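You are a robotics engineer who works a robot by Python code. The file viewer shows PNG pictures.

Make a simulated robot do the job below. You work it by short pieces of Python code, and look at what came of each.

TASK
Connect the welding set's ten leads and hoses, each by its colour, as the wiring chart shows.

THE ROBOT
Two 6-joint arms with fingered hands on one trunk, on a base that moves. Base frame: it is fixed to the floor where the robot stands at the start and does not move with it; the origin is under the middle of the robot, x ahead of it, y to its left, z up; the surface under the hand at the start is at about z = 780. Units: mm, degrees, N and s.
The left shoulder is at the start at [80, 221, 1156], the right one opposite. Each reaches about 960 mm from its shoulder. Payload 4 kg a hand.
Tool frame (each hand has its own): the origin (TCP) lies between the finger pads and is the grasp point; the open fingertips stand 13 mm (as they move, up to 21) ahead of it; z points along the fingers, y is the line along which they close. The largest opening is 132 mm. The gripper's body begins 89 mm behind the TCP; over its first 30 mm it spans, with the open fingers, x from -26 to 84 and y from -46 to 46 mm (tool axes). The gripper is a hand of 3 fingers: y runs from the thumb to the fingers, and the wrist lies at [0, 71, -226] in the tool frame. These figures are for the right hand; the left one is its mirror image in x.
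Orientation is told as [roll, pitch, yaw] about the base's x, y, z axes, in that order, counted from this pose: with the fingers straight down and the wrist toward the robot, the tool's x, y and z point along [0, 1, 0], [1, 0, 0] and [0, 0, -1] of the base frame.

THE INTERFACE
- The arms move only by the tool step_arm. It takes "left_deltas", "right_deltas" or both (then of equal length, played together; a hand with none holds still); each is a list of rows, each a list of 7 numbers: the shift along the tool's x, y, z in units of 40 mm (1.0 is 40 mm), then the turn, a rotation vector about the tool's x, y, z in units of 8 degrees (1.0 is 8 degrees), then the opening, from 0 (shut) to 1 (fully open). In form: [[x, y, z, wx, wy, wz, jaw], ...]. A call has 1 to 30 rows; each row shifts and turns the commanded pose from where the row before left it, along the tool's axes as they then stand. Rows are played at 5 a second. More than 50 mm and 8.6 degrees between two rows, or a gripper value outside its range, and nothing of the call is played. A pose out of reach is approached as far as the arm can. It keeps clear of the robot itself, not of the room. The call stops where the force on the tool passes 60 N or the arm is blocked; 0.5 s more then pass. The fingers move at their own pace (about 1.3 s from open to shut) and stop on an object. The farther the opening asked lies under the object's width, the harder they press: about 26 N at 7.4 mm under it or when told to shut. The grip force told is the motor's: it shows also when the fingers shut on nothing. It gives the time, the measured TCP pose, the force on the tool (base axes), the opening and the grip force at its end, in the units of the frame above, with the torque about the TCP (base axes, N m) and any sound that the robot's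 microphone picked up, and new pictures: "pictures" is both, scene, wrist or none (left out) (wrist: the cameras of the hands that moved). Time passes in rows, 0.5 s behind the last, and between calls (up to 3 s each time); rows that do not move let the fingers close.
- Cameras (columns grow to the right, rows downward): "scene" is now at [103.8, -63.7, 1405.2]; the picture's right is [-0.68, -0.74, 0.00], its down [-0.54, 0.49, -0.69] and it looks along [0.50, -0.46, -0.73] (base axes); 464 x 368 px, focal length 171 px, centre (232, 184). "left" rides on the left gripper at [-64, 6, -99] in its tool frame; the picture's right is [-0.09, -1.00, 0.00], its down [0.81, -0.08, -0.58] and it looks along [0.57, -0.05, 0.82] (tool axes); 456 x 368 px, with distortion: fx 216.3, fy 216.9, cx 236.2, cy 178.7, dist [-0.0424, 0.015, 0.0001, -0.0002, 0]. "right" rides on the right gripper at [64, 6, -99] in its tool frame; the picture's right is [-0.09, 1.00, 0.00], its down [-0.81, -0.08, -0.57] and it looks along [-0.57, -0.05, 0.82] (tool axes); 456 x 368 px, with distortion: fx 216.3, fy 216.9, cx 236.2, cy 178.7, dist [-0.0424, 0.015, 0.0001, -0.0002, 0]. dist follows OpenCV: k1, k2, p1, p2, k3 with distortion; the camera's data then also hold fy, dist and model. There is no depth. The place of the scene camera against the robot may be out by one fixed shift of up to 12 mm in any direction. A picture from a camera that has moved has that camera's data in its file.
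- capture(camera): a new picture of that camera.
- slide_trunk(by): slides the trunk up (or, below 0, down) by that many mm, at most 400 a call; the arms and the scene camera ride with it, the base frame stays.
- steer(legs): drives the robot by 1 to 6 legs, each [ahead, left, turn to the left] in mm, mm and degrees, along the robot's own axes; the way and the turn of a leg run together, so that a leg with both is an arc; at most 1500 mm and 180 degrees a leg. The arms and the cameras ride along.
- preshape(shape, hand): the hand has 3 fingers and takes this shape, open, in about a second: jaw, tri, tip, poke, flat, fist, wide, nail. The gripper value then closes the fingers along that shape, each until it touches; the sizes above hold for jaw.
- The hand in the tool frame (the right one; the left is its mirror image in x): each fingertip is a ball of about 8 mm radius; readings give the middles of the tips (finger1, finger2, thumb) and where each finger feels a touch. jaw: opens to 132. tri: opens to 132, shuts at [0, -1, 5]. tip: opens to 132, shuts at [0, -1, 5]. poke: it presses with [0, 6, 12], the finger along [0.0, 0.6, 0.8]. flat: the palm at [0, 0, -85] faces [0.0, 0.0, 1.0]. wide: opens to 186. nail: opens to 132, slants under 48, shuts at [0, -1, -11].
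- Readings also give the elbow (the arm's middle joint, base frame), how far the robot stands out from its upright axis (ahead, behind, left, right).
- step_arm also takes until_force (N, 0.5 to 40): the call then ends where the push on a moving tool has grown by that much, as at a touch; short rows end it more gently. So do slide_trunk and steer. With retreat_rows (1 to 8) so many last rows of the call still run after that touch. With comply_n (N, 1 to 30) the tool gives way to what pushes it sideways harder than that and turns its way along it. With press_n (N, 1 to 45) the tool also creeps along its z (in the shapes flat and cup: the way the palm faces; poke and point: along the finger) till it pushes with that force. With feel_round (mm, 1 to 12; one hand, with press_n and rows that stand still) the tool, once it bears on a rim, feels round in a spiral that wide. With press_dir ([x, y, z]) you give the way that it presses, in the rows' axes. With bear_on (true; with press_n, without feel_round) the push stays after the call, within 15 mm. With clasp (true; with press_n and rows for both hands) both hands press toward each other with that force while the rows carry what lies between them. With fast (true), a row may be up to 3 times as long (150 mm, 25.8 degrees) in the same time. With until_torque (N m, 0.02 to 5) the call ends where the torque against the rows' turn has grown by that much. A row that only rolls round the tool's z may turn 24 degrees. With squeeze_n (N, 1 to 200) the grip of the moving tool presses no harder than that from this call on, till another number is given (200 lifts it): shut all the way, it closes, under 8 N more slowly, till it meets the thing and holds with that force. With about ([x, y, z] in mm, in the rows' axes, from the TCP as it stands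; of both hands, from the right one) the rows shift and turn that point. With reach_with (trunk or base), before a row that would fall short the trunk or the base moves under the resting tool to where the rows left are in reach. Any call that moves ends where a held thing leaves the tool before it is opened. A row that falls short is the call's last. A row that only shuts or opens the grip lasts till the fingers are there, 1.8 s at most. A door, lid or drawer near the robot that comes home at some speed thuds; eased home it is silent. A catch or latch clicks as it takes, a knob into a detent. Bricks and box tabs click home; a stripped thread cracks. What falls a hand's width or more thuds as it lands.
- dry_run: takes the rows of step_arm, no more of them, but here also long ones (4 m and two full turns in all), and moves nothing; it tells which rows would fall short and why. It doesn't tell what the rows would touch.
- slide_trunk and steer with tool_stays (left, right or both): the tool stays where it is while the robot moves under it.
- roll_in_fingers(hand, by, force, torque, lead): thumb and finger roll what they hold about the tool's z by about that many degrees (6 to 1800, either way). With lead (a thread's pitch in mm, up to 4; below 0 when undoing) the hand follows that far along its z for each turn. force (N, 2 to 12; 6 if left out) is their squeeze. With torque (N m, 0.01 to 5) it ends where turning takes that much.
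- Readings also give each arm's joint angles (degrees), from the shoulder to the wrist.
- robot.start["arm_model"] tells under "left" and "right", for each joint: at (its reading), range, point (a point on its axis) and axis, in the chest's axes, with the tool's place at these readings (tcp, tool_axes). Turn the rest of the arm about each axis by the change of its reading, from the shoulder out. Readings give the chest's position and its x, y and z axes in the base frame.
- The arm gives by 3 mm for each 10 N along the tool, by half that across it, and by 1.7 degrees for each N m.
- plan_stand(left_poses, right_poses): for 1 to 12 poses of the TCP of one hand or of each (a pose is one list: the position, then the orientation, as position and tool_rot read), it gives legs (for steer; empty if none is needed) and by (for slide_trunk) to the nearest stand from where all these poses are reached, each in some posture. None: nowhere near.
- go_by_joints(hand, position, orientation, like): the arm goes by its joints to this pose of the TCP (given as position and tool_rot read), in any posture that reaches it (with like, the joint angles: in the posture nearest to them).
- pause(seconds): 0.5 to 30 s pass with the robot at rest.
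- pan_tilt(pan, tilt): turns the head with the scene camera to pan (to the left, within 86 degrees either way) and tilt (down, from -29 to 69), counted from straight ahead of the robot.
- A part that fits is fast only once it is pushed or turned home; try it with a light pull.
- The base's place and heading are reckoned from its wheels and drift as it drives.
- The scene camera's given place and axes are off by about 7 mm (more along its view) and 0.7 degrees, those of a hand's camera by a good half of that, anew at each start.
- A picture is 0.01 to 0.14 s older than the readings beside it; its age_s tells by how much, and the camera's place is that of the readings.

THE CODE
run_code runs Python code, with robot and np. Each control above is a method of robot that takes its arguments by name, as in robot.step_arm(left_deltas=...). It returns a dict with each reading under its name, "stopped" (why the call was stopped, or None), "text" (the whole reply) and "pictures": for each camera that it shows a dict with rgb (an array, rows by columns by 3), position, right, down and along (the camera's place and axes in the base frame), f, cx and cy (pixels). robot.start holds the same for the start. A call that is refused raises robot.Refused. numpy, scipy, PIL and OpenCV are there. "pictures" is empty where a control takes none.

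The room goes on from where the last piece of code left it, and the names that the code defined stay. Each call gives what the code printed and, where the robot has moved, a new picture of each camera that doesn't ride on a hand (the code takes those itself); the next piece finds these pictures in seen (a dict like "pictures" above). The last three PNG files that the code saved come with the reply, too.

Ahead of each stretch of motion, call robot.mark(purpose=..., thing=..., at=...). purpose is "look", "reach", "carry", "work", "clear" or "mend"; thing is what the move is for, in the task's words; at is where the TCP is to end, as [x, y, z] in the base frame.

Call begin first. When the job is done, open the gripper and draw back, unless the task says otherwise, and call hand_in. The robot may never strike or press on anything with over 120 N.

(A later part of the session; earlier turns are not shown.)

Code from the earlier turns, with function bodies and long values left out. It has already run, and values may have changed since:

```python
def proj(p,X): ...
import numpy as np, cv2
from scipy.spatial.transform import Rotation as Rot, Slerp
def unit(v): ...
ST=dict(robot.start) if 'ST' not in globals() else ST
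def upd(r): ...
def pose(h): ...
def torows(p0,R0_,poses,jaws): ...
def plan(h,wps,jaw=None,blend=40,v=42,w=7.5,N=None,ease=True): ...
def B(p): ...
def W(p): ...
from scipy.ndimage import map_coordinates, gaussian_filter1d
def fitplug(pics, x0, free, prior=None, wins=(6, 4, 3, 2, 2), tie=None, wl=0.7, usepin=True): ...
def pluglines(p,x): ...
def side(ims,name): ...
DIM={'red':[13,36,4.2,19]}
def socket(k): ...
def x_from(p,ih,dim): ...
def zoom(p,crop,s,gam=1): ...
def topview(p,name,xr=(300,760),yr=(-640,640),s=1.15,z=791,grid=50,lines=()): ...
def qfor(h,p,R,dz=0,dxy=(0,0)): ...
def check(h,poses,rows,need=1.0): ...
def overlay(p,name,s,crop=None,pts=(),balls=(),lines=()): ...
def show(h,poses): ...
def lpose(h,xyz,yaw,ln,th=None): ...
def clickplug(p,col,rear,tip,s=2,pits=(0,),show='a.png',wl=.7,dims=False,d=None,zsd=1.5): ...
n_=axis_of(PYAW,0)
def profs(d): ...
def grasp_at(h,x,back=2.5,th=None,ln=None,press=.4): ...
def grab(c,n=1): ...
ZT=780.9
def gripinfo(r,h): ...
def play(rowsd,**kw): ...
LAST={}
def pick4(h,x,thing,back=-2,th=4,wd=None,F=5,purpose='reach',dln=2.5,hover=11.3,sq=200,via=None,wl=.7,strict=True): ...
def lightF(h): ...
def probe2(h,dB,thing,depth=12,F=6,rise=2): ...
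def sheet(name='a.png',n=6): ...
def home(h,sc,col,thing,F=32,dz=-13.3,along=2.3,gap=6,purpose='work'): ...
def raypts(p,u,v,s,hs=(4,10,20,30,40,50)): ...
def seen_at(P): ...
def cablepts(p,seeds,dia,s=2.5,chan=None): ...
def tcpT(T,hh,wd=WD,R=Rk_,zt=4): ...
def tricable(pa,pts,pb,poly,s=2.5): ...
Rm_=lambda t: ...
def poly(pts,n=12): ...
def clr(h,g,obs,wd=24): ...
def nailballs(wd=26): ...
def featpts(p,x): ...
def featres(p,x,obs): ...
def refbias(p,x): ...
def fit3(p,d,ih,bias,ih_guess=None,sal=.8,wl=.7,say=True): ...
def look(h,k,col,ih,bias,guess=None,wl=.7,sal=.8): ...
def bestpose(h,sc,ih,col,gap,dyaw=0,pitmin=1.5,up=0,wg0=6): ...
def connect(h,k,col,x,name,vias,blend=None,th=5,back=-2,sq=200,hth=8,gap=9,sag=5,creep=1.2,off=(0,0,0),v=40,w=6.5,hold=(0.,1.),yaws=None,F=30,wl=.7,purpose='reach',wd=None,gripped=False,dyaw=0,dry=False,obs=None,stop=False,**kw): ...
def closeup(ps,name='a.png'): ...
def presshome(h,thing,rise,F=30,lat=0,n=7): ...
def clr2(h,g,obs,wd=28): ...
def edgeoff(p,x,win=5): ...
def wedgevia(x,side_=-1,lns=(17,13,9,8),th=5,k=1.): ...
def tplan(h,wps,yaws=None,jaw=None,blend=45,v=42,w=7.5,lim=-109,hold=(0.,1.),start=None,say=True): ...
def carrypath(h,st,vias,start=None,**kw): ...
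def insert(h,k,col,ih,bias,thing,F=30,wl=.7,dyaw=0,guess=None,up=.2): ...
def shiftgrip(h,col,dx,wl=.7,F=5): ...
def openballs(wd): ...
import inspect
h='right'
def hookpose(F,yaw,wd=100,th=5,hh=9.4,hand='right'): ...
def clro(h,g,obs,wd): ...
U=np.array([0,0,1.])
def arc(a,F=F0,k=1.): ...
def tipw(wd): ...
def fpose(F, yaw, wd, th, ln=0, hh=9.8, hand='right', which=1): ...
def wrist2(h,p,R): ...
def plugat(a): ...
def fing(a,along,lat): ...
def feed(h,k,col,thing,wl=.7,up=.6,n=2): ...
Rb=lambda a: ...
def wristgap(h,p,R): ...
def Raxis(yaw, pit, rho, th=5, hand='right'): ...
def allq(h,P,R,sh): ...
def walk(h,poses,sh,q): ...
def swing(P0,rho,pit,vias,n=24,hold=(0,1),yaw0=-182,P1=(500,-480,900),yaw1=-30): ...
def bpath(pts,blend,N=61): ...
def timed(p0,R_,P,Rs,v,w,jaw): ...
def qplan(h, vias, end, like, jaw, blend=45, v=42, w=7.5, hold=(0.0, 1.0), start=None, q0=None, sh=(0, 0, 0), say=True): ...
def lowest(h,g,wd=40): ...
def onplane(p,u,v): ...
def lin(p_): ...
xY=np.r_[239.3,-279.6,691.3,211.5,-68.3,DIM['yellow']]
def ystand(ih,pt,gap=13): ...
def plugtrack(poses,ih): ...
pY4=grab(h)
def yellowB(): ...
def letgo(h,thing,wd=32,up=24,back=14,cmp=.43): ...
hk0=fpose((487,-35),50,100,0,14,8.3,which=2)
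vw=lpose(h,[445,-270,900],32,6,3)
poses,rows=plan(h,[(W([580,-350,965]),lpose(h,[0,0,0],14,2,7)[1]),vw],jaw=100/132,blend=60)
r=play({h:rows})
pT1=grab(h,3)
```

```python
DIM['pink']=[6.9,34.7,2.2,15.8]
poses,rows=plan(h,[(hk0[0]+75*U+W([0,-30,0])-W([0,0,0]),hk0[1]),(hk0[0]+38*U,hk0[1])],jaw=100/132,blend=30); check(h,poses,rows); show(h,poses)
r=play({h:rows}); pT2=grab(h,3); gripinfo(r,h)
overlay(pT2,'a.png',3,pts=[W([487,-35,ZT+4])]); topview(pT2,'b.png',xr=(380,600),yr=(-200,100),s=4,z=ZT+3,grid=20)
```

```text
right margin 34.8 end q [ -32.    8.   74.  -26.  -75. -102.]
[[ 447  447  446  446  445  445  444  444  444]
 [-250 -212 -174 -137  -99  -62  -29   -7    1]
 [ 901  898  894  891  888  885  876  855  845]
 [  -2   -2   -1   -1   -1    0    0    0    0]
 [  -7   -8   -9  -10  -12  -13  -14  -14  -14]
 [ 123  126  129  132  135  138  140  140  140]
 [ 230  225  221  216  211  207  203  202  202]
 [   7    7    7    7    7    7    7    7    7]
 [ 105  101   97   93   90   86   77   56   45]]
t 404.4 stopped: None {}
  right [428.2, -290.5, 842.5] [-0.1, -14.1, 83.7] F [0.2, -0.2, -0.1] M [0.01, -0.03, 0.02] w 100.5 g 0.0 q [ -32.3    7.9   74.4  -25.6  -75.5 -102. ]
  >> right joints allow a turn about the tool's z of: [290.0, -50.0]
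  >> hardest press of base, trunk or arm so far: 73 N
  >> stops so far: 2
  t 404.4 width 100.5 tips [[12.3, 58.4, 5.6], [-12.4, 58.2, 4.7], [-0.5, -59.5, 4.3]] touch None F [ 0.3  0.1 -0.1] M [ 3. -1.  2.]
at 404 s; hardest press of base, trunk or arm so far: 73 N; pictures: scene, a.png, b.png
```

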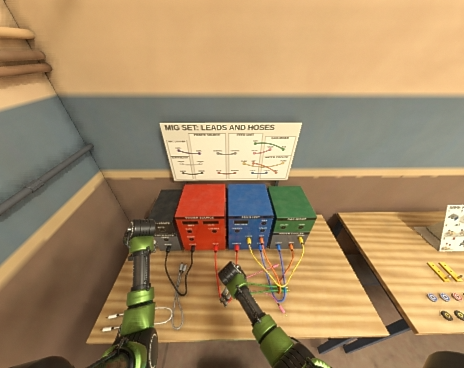

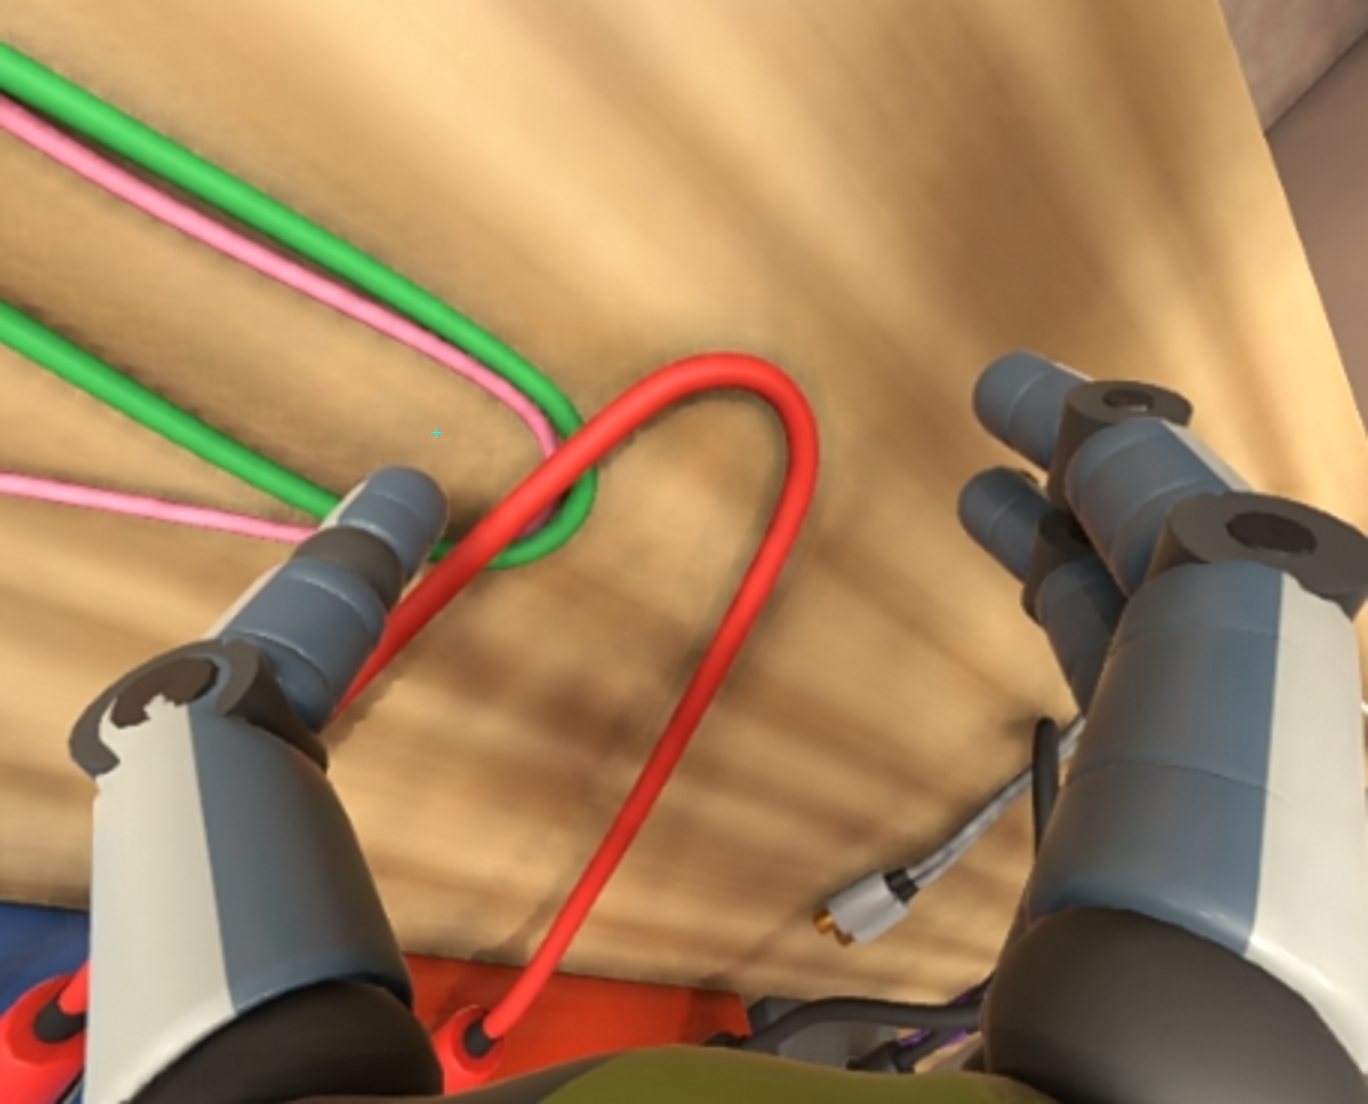

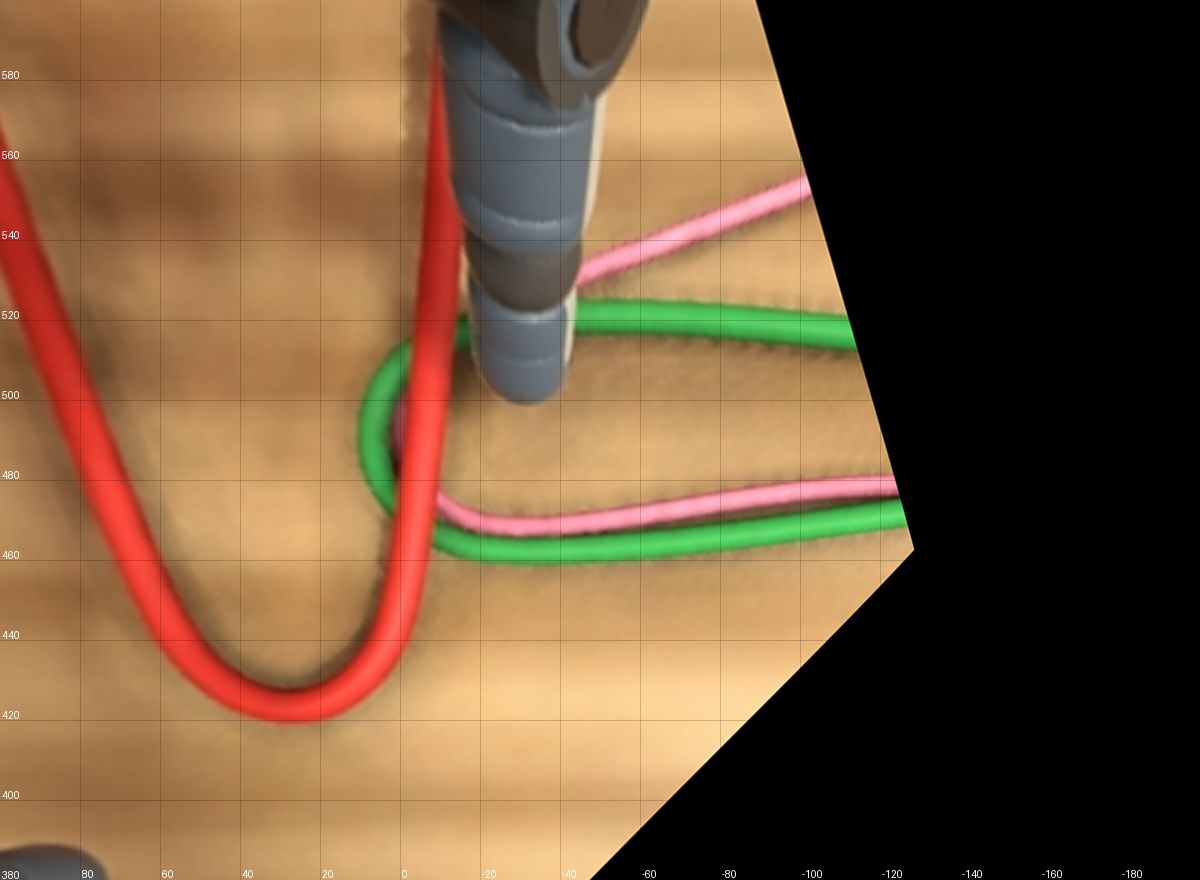

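```python
HK=[((492,-33),50),((440,-25),48),((392,-8),42),((350,40),33),((328,115),26),((322,185),20)]
hk=[fpose(F_,yw,100,0,14,8.6,which=2) for F_,yw in HK]
p0,R_=pose(h); d1=[(hk[0][0]+20*U,hk[0][1]),(hk[0][0]+5*U,hk[0][1]),hk[0]]; rows1=torows(p0,R_,d1,[100/132]*3)
P,u=bpath([g_[0] for g_ in hk],30); s_=np.r_[0,np.cumsum(np.linalg.norm(np.diff([g_[0] for g_ in hk],axis=0),axis=1))]
Rs=Slerp(s_/s_[-1],Rot.from_matrix([g_[1] for g_ in hk]))(u).as_matrix(); poses2,rows2=timed(hk[0][0],hk[0][1],P,Rs,20,6,100/132)
print(len(rows2),robot.dry_run(right_deltas=rows1+rows2)['text'][:260]); check(h,d1+poses2,rows1+rows2)
print(np.array([B(p_+R@[0,-58.5,3.8]) for p_,R in poses2]).round().T); print(B(np.array(ST['left_elbow'])))
```

```text
17 every row is in reach
right fingertips at the last pose, as now bent (base frame): [[567.0, 17.0, 818.0], [586.0, 3.0, 819.0], [510.0, -83.0, 792.0]]
right margin 26.5 end q [-64.  33.  30. -18. -82. -40.]
[[482. 462. 442. 422. 403. 386. 372. 360. 350. 343. 337. 332. 328. 326. 324. 323. 322.]
 [-31. -28. -24. -19. -11.   1.  15.  31.  48.  66.  84. 103. 122. 142. 161. 177. 185.]
 [790. 789. 790. 790. 790. 790. 790. 790. 790. 790. 790. 790. 790. 790. 790. 790. 790.]]
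[ 181.6  250.4 1168.6]
at 404 s; hardest press of base, trunk or arm so far: 73 N; pictures: scene
```

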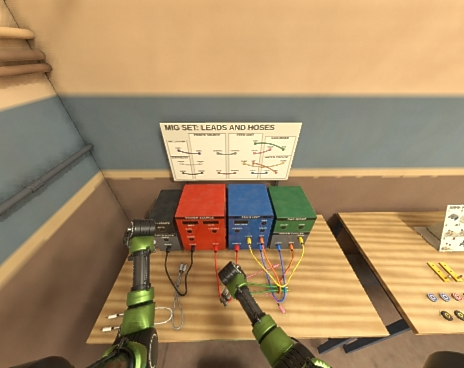

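```python
robot.mark(purpose='reach',thing='bends of the green and pink leads',at=hk[0][0].round().tolist())
r=play({h:rows1}); gripinfo(r,h)
robot.mark(purpose='carry',thing='green and pink leads, drawn out from under the others',at=hk[-1][0].round().tolist())
dn=(hk[0][1].T@-U).tolist()
r=play({h:rows2[:13]},press_n=2.5,press_dir=dn); gripinfo(r,h); print(B(pose(h)[0]+pose(h)[1]@r['right_fingertips'][2]))
pT3=grab(h); zoom(pT3,(0,0,456,368),2,.8).save('a.png'); topview(grab('scene',3),'b.png',xr=(250,760),yr=(-460,320),s=1.8)
```

```text
t 405.3 stopped: None {}
  right [430.6, -291.3, 808.8] [0.0, -14.1, 84.3] F [0.2, 0.2, 0.6] M [0.02, -0.03, -0.04] w 100.5 g 0.1 q [-32.3  10.4  65.3 -26.4 -69.3 -99.5]
  >> right joints allow a turn about the tool's z of: [90.0, -50.0]
  >> hardest press of base, trunk or arm so far: 73 N
  >> stops so far: 2
  t 405.3 width 100.5 tips [[12.3, 58.4, 5.6], [-12.4, 58.2, 4.7], [-0.5, -59.5, 4.3]] touch None F [-0.1  0.3  0.6] M [ 4. -0. -4.]
t 408.6 stopped: None {}
  right [489.9, -75.8, 808.2] [0.1, -13.8, 59.6] F [0.1, -0.5, 0.9] M [-0.12, 0.12, 0.02] w 100.6 g 0.1 q [-61.2  16.8  56.1 -20.9 -89.  -50.8]
  >> right_touch: [-, -, [-1.0, -66.4, 11.8]]
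  >> right joints allow a turn about the tool's z of: [240.0, -110.0]
  >> hardest press of base, trunk or arm so far: 73 N
  >> stops so far: 2
  t 408.6 width 100.6 tips [[12.3, 58.4, 5.6], [-12.4, 58.2, 4.7], [0.0, -60.5, 4.3]] touch [None, None, [-1.0, -66.4, 11.8]] F [ 0.5 -0.2  0.9] M [-17.  -3.   2.]
[327.  120.4 789.6]
at 409 s; hardest press of base, trunk or arm so far: 73 N; pictures: scene, a.png, b.png
```

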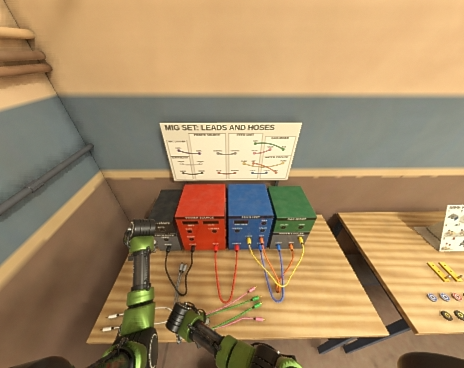

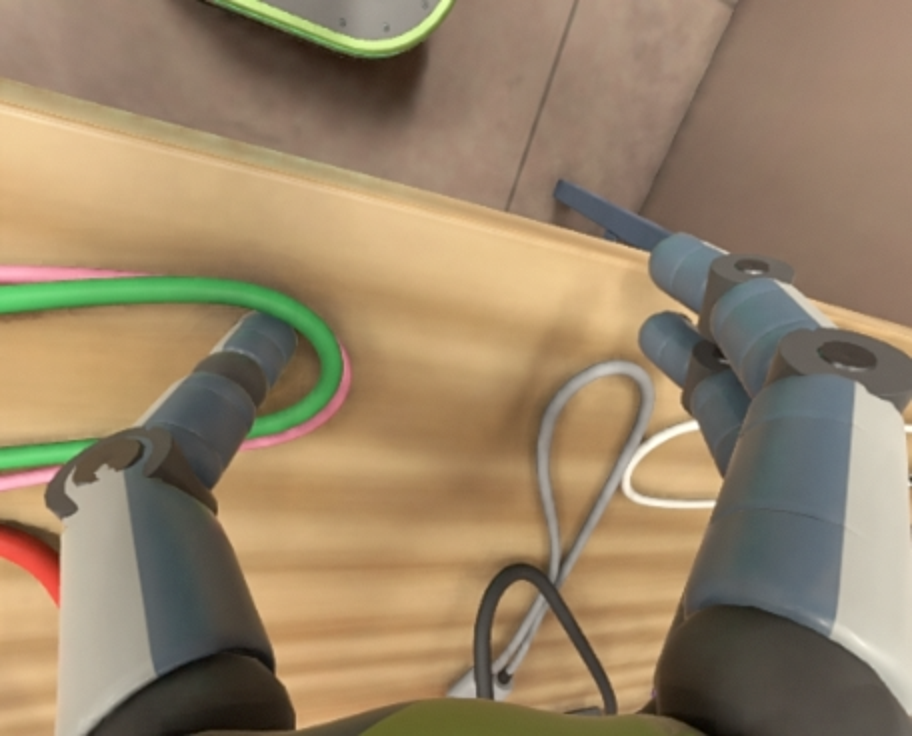

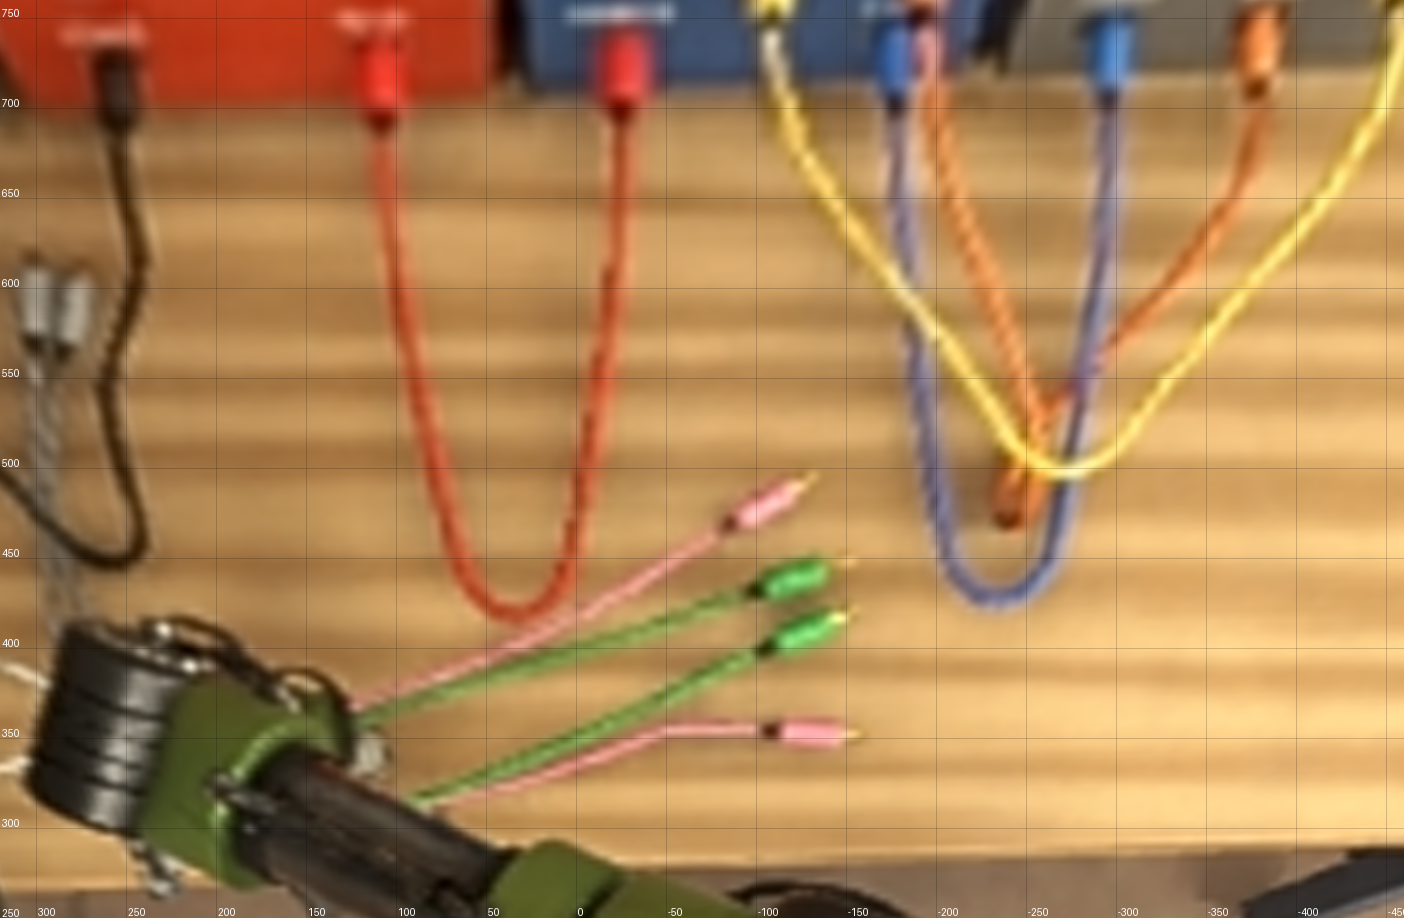

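```python
p0,R_=pose(h); th0=B(p0+R_@[0,-58.5,3.8])
way=[((326,126),12.5,25),((324,142),14.3,23),((323,160),14.3,21),((323,171),14,20),((331,166),12,20),((337,158),14,20),((340,152),34,20),((345,140),60,18)]
poses=[fpose(F_,yw,100,0,14,hh,which=2) for F_,hh,yw in way]; rows=torows(p0,R_,poses,[100/132]*len(poses)); check(h,poses,rows)
robot.mark(purpose='carry',thing='green lead, drawn a little further than pink',at=poses[3][0].round().tolist())
r=play({h:rows}); gripinfo(r,h)
pT3=grab(h); zoom(pT3,(0,0,456,368),2,.8).save('a.png'); topview(grab('scene',3),'b.png',xr=(250,600),yr=(-300,320),s=2.2)
```

```text
right margin 17.3 end q [-59.  20.  61. -19. -98. -48.]
t 410.9 stopped: None {}
  right [522.6, -82.7, 858.6] [0.0, -14.3, 51.8] F [0.3, 0.3, 0.1] M [-0.01, 0.03, -0.02] w 101.3 g 0.1 q [-59.7  19.2  61.3 -19.  -97.9 -47.6]
  >> right joints allow a turn about the tool's z of: [230.0, -120.0]
  >> hardest press of base, trunk or arm so far: 73 N
  >> stops so far: 2
  t 410.9 width 101.3 tips [[12.3, 58.4, 5.6], [-12.4, 58.2, 4.7], [-0.4, -58.7, 4.5]] touch None F [-0.1  0.4  0.1] M [-3.  1. -2.]
at 411 s; hardest press of base, trunk or arm so far: 73 N; pictures: scene, a.png, b.png
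```

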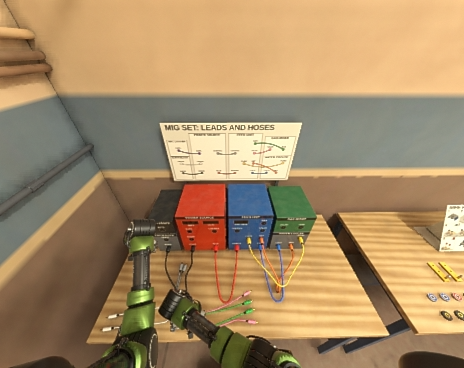

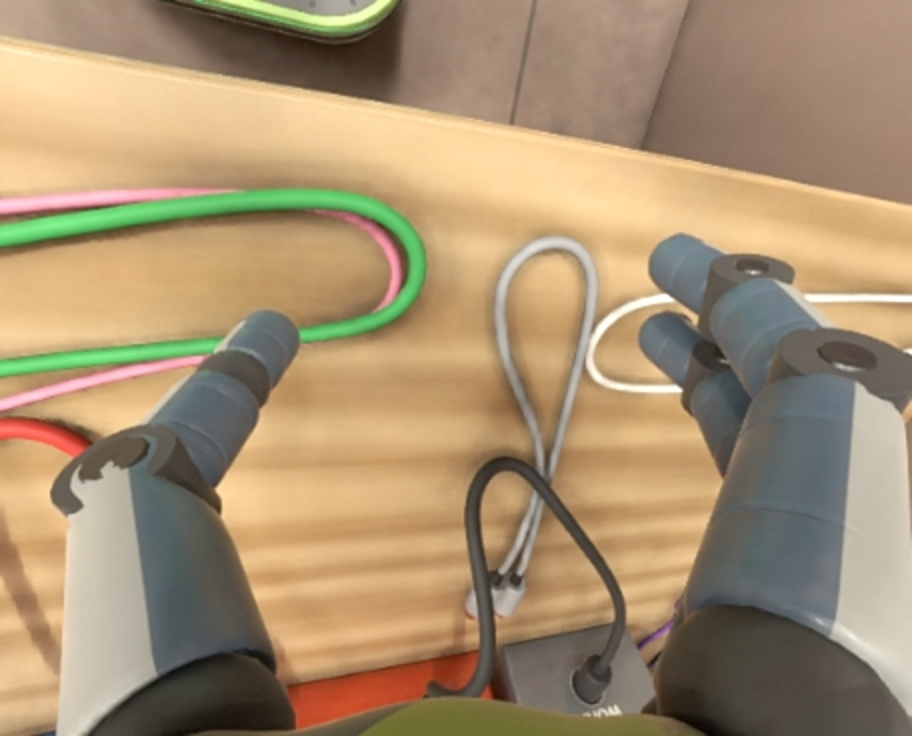

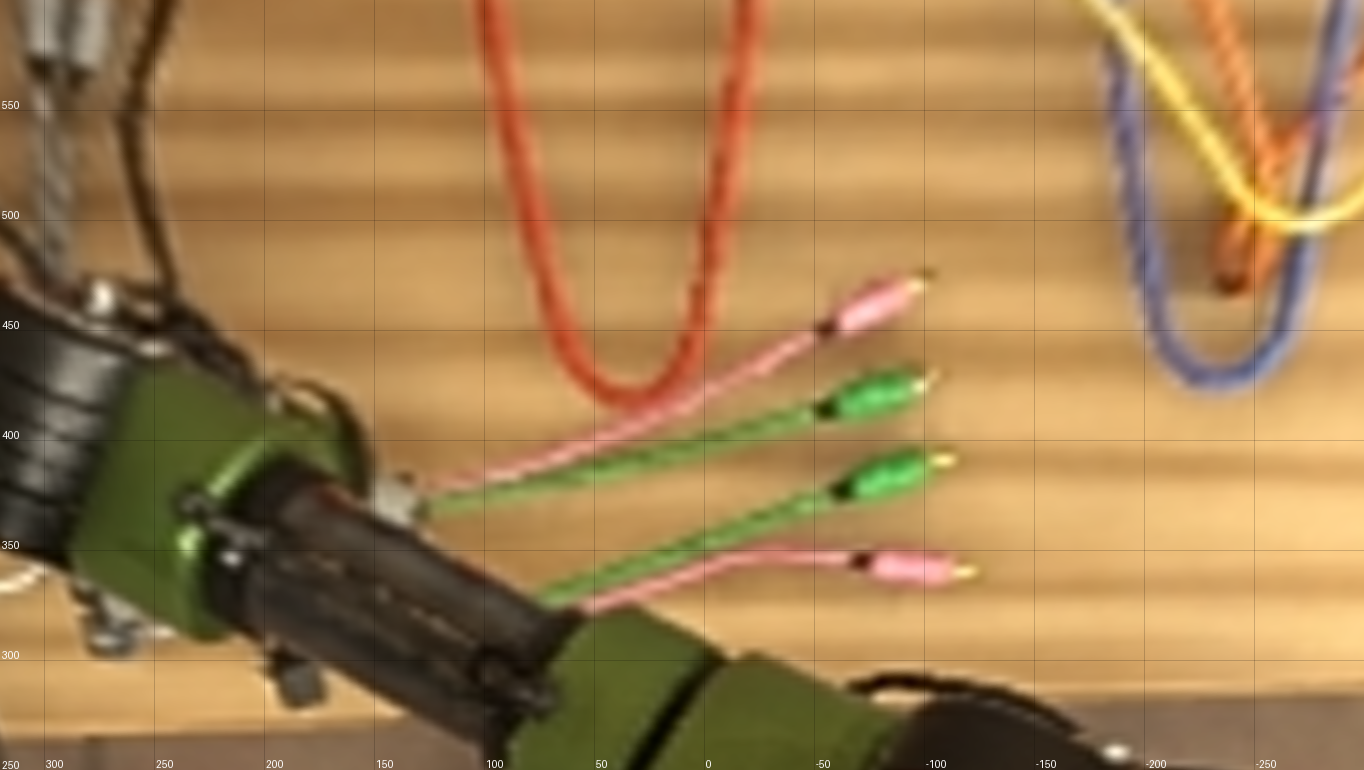

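```python
def lat_(x,l,al=0):
    t=np.radians(x[3]); return x[:2]+al*np.array([np.cos(t),np.sin(t)])+l*np.array([-np.sin(t),np.cos(t)])
xg=np.r_[422,-77,ZT+7.8,-74,0,7.8,35,2.4,16]
for ln in (-8,-4,0): print(ln,qfor(h,*fpose(lat_(xg,20,12),-70,100,2,ln,9.5))[:2],qfor(h,*fpose(lat_(xg,20,12),-55,100,2,ln,9.5))[:2])
print(qfor(h,*grasp_at(h,xg,back=-2,th=5,ln=7))[:2],qfor(h,*grasp_at(h,xg,back=-2,th=5,ln=17))[:2])
```

```text
-8 (-1.3, array([ -22.,   15.,   53.,    1., -116.,    3.])) (-0.7, array([ -24.,   14.,   55.,  -10., -116.,  -11.]))
-4 (0.9, array([ -23.,   12.,   58.,    1., -114.,    4.])) (1.6, array([ -23.,   11.,   60.,  -10., -113.,  -11.]))
0 (3.5, array([ -23.,    9.,   62.,    0., -111.,    4.])) (4.4, array([ -23.,    8.,   64.,   -9., -111.,  -11.]))
(13.6, array([ -24.,   12.,   56.,    1., -101.,   10.])) (19.8, array([-24.,   5.,  67.,  -0., -95.,  11.]))
at 411 s; hardest press of base, trunk or arm so far: 73 N; pictures: none, as the robot has not moved
```

```python
pk=fpose(lat_(xg,22),-86,100,0,11,9.2,which=2); print(qfor(h,*pk)[:2])
poses,rows=tplan(h,[(pk[0]+62*U+W([-15,40,0])-W([0,0,0]),None),(pk[0]+36*U,pk[1])],jaw=100/132,blend=30,v=40,w=8); check(h,poses,rows); print([lowest(h,q_,100) for q_ in poses],len(rows))
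robot.mark(purpose='reach',thing='pink plug next to the green one',at=pk[0].round().tolist())
r=play({h:rows}); pT4=grab(h,3); zoom(pT4,(0,0,456,368),3,.8).save('a.png'); topview(pT4,'b.png',xr=(300,540),yr=(-180,40),s=4,z=ZT+7,grid=20)
```

```text
(17.1, array([-18.,  21.,  49.,   7., -98.,  14.]))
  max tilt 4 right margin 6.3 end q [ -18.   18.   60.    7. -106.   15.]
[73, 74, 75, 76, 77, 77, 77, 77, 77, 78, 79, 79, 74, 64, 57] 15
t 414.4 stopped: None {}
  right [400.6, -373.0, 840.9] [0.0, -10.8, -52.0] F [-0.5, -0.3, -1.1] M [-0.02, 0.02, 0.03] w 101.3 g 0.1 q [ -18.4   17.    61.5    7.4 -106.5   15.1]
  >> right joints allow a turn about the tool's z of: [150.0, -190.0]
  >> hardest press of base, trunk or arm so far: 73 N
  >> stops so far: 2
at 414 s; hardest press of base, trunk or arm so far: 73 N; pictures: scene, a.png, b.png
```

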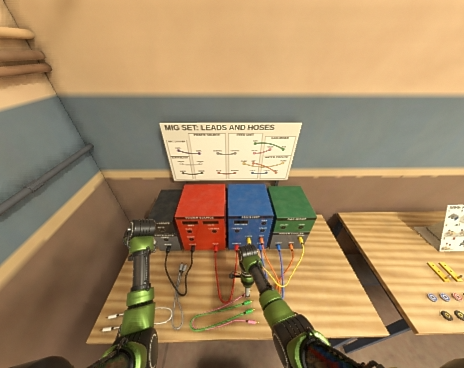

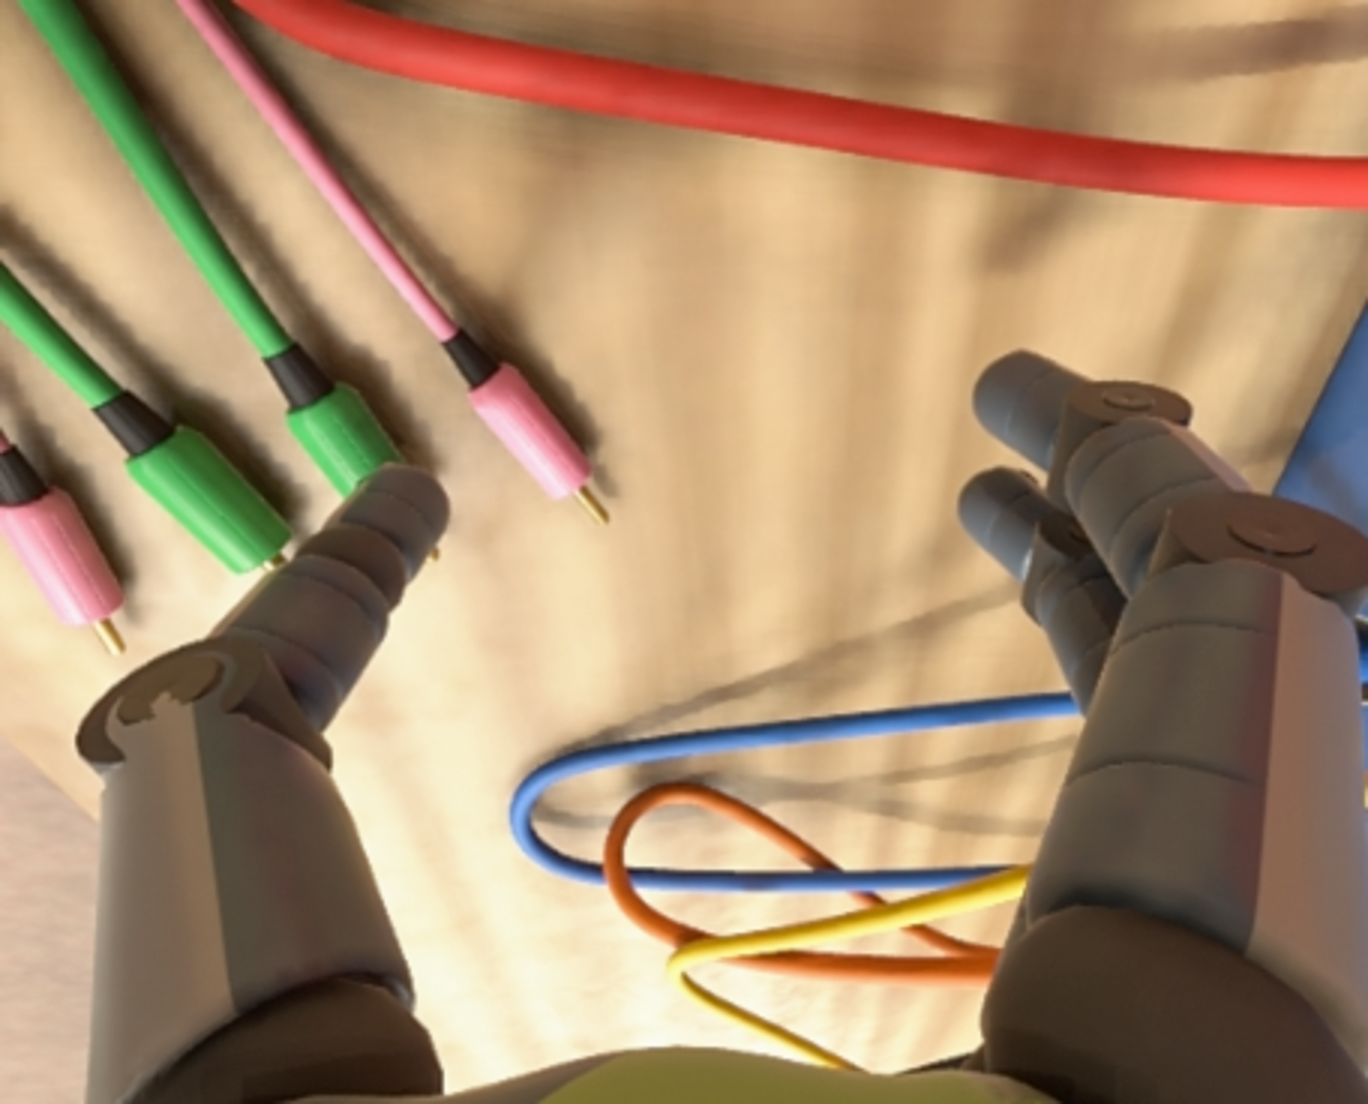

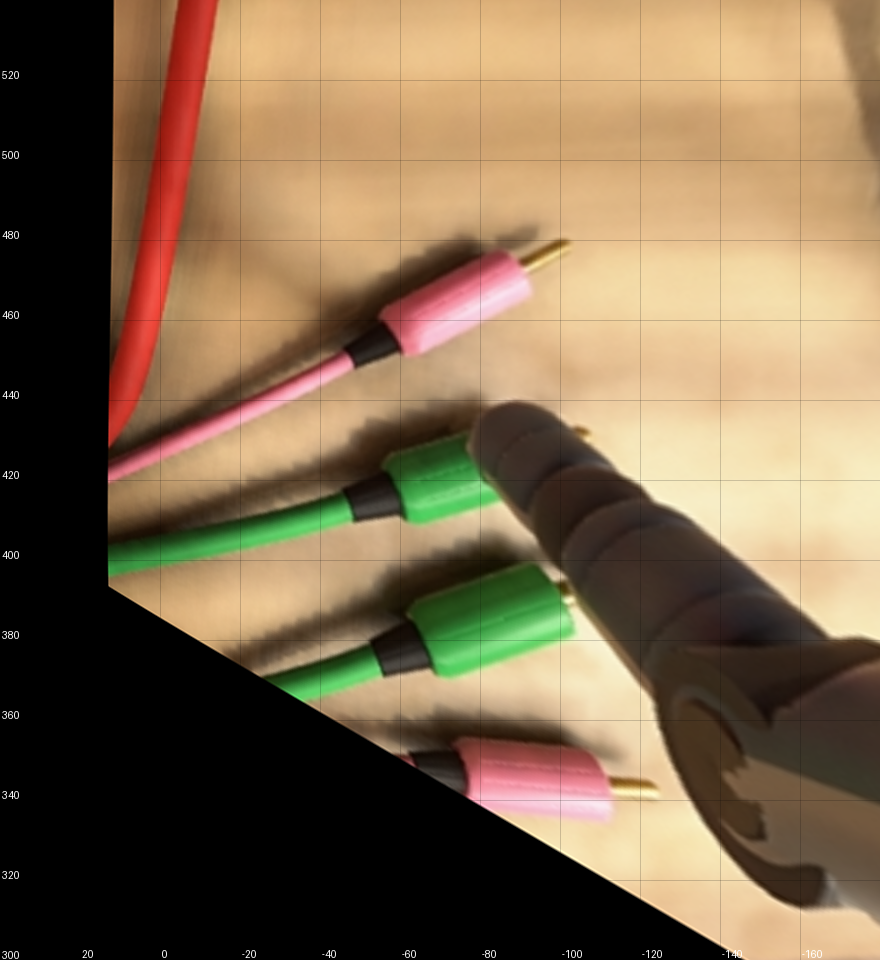

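```python
xp1=clickplug(pT4,'pink',(487,376),(606,521),3,dims=True,show=None); xp2=clickplug(pT4,'pink',(28,500),(120,652),3,dims=True,show=None)
def fitb(p_,x0,free,**kw): return fitplug([p_],np.array(x0,float),free,wins=(6,4,3,2,2),usepin=False,**kw)
for r0 in (8.3,8.8):
    xg2,e=fitb(pT4,[385,-83,ZT+r0,-72,0,r0,35,2.6,16],[0,1,3,5,6]); print(xg2,e)
xg1=np.r_[422.5,-75,ZT+xg2[5],-74,0,xg2[5:]]
side([overlay(pT4,None,7,(0,100,215,225),lines=sum([pluglines(pT4,x_) for x_ in (xp1,xp2,xg2,xg1)],[]))],'a.png')
```

```text
pink [463.8 -72.5 787.8 -62.7   0.    6.9  34.9  -0.   -7.9] err 0.07 click length 49.9
pink [345.6 -91.1 787.8 -95.5   0.    6.9  34.9  -0.   66.7] err 0.11 click length 48.4
[382.2 -69.7 789.2 -66.9   0.    8.5  12.1   2.6  16. ] 0.19517574365626444
[380.6 -67.3 789.7 -50.4   0.    8.3   6.4   2.6  16. ] 0.24039232275909345
at 414 s; hardest press of base, trunk or arm so far: 73 N; pictures: a.png
```

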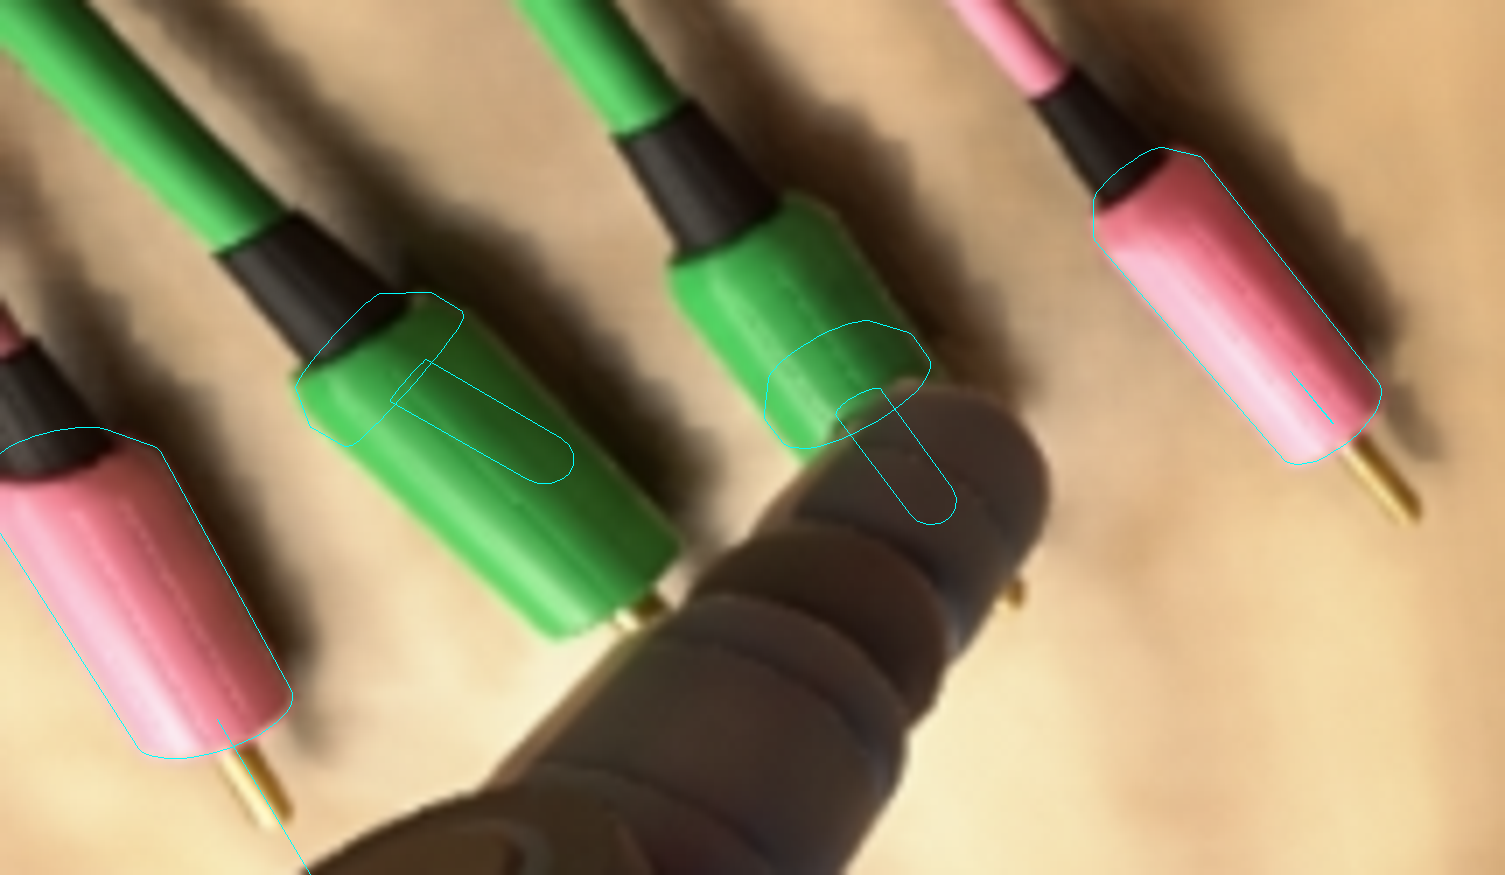

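```python
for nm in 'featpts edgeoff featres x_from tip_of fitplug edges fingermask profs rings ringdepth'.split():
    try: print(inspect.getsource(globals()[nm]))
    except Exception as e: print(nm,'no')
print(profs(DIM['blue']))
print(len(LAST['pics']))
```

```text
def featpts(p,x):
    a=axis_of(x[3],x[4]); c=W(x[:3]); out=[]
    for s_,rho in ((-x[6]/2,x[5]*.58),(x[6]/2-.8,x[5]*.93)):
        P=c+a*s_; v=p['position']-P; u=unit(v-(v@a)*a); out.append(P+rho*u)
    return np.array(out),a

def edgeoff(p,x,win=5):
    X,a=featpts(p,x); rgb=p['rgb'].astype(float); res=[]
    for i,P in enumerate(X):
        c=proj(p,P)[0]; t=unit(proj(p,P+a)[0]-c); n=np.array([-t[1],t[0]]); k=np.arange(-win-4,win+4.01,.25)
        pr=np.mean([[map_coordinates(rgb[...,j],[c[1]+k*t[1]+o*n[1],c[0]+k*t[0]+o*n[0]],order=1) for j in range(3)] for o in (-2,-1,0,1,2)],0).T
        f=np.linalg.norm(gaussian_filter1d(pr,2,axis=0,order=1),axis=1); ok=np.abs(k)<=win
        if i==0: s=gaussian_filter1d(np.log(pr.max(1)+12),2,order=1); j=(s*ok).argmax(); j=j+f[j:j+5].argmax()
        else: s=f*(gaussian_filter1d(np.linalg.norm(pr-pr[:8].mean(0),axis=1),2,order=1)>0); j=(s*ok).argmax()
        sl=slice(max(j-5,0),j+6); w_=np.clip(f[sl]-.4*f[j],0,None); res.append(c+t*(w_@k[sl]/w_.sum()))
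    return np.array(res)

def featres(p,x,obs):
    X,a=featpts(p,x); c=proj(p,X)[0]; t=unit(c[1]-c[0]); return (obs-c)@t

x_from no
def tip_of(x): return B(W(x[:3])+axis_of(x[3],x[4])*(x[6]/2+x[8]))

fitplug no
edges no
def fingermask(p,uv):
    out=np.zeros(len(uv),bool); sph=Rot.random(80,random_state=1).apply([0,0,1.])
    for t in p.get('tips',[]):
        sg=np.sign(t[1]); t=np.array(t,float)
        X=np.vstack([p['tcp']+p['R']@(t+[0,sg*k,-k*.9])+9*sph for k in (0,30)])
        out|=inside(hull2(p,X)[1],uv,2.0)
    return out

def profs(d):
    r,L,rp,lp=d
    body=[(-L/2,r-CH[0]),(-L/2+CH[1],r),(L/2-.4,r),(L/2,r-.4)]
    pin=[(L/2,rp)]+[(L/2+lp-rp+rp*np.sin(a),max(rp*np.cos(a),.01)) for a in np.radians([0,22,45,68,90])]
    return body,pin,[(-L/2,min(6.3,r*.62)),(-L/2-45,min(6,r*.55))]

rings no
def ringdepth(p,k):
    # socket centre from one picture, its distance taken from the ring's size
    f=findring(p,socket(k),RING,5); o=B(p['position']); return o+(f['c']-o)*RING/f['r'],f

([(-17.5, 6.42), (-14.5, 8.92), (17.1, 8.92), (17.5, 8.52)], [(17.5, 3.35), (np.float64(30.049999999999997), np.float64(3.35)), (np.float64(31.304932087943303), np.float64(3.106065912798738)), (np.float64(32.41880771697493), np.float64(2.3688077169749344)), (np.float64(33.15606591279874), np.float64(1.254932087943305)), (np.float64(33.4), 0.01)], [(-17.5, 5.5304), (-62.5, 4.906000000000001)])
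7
at 414 s; hardest press of base, trunk or arm so far: 73 N; pictures: none, as the robot has not moved
```

```python
_edgeoff=edgeoff
def axprof(p,c,t,k):
    rgb=p['rgb'].astype(float); n=np.array([-t[1],t[0]])
    return np.mean([[map_coordinates(rgb[...,j],[c[1]+k*t[1]+o*n[1],c[0]+k*t[0]+o*n[0]],order=1,mode='nearest') for j in range(3)] for o in (-1.5,-.5,.5,1.5)],0).T
def edgeoff(p,x,win=5):
    X,a=featpts(p,x); res=[]
    for i,P in enumerate(X):
        c=proj(p,P)[0]; t=unit(proj(p,P+a)[0]-c); k=np.arange(-24,18.01,.25); pr=axprof(p,c,t,k); f=np.linalg.norm(gaussian_filter1d(pr,2,axis=0,order=1),axis=1)
        if i==0:
            v=gaussian_filter1d(pr.max(1),8); j0=np.where((k>-20)&(k<3),v,999).argmin(); d=np.linalg.norm(gaussian_filter1d(pr,1.5,axis=0)-pr[max(j0-4,0):j0+5].mean(0),axis=1)
            top=np.percentile(d[j0:j0+110],85); j=j0+np.argmax(d[j0:]>.36*top); j=j-4+f[j-4:j+5].argmax()
        else:
            d=np.linalg.norm(pr-pr[(k>-14)&(k<-9)].mean(0),axis=1); s=f*(gaussian_filter1d(d,2,order=1)>0)*(np.abs(k)<=8); pk=[j for j in range(1,len(k)-1) if s[j]>=s[j-1] and s[j]>s[j+1] and s[j]>.5*s.max()]; j=pk[0]
        sl=slice(max(j-5,0),j+6); w_=np.clip(f[sl]-.4*f[j],0,None); res.append(c+t*(w_@k[sl]/w_.sum()))
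    return np.array(res)
for p_,_ in LAST['pics']:
    for dz in (0,4):
        x_=x_from(p_,(LAST['ih'][0]+[0,0,dz],LAST['ih'][1]),DIM['yellow']); print(edgeoff(p_,x_)[:,1].round(1),_edgeoff(p_,x_)[:,1].round(1),end=' | ')
    print()
for p_,x_ in ((pY4,xY),(pT4,np.r_[xp1[:7],1.9,15.5])): print(edgeoff(p_,x_),_edgeoff(p_,x_))
```

```text
[160.5 219.3] [160.4 219.3] | [160.4 219.3] [160.3 212.6] | 
[160.  223.2] [160.  222.7] | [159.8 219.8] [159.8 206.9] | 
[160.9 218.3] [160.9 218.3] | [160.6 218.1] [160.6 217.7] | 
[161.  218.3] [161.  218.3] | [160.8 218.1] [160.8 217.6] | 
[159.6 218.8] [159.6 218.8] | [159.4 218.6] [159.4 217.7] | 
[160.5 218.1] [160.5 218.1] | [160.3 217.9] [160.3 217.6] | 
[162.8 218.6] [162.8 218.5] | [162.6 218.4] [160.  217.7] | 
[[232.  157.2]
 [239.3 215.2]] [[232.  157.1]
 [239.3 215.2]]
[[162.4 126.4]
 [192.3 162.9]] [[162.4 126.4]
 [192.3 162.8]]
at 414 s; hardest press of base, trunk or arm so far: 73 N; pictures: none, as the robot has not moved
```

```python
DIM['pink']=[6.9,34.9,1.9,15.6]; DIM['green']=[8.6,35,2.5,16]
src=inspect.getsource(insert).replace('for attempt in range(3)','for attempt in range(5)').replace('if attempt==2: return','if attempt==4: return'); exec(src)
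xg1=np.r_[422.5,-75,ZT+8.6,-74,0,DIM['green']]
way=[((444.5,-71),30),((444.5,-71),14),((445.5,-70.7),9.4),((456,-68),9.2),((466,-65.7),9.2),((469,-65),9.4),((462,-67),20)]
poses=[fpose(F_,-86,100,0,11,hh,which=2) for F_,hh in way]; p0,R_=pose(h)
g=grasp_at(h,xg1,back=-2,th=5,ln=17); hv=(g[0]+13*g[1][:,1]*[1,1,0]+26*U,g[1])
ps2,_=plan(h,[hv],v=30,w=7)
ts=[.2,.5,.8,1]; sl=Slerp([0,1],Rot.from_matrix([poses[-1][1],hv[1]])); ps2=[(poses[-1][0]*(1-t)+hv[0]*t+U*16*np.sin(np.pi*t),sl(t).as_matrix()) for t in ts]
rows=torows(p0,R_,poses+ps2,[100/132]*7+[70/132,40/132,27/132,27/132]); check(h,poses+ps2,rows); print([B(p_).round().tolist() for p_,_ in ps2])
robot.mark(purpose='work',thing='pink plug, combed aside from the green one',at=poses[5][0].round().tolist())
r=play({h:rows[:7]}); assert not r['stopped']
robot.mark(purpose='reach',thing='green plug, first end',at=g[0].round().tolist())
r=play({h:rows[7:]}); gripinfo(r,h); pT5=grab(h,2); zoom(pT5,(0,0,456,368),3,.8).save('a.png')
```

```text
right margin 11.2 end q [ -24.    5.   71.   -0. -100.   11.]
[[503.0, -65.0, 824.0], [478.0, -68.0, 828.0], [454.0, -71.0, 819.0], [438.0, -73.0, 808.0]]
t 416.4 stopped: None {}
  right [415.2, -386.8, 814.6] [-0.1, -10.9, -51.9] F [0.1, -0.5, -0.5] M [0.0, 0.0, -0.03] w 101.3 g 0.1 q [-18.3  23.4  47.1   7.1 -98.6  13.9]
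  >> right joints allow a turn about the tool's z of: [150.0, -190.0]
  >> hardest press of base, trunk or arm so far: 73 N
  >> stops so far: 2
t 417.8 stopped: None {}
  right [363.9, -327.2, 808.3] [-5.1, -17.0, -40.0] F [0.3, -0.6, -0.6] M [-0.03, 0.0, -0.01] w 29.1 g 0.7 q [ -24.4    5.2   71.7   -0.5 -100.3   11.2]
  >> right joints allow a turn about the tool's z of: [150.0, -180.0]
  >> hardest press of base, trunk or arm so far: 73 N
  >> stops so far: 2
  t 417.8 width 29.1 tips [[12.5, 23.1, -10.8], [-11.7, 23.4, -11.3], [0.1, -24.1, -12.3]] touch None F [ 0.7 -0.1 -0.6] M [-2. -2. -1.]
at 418 s; hardest press of base, trunk or arm so far: 73 N; pictures: scene, a.png
```

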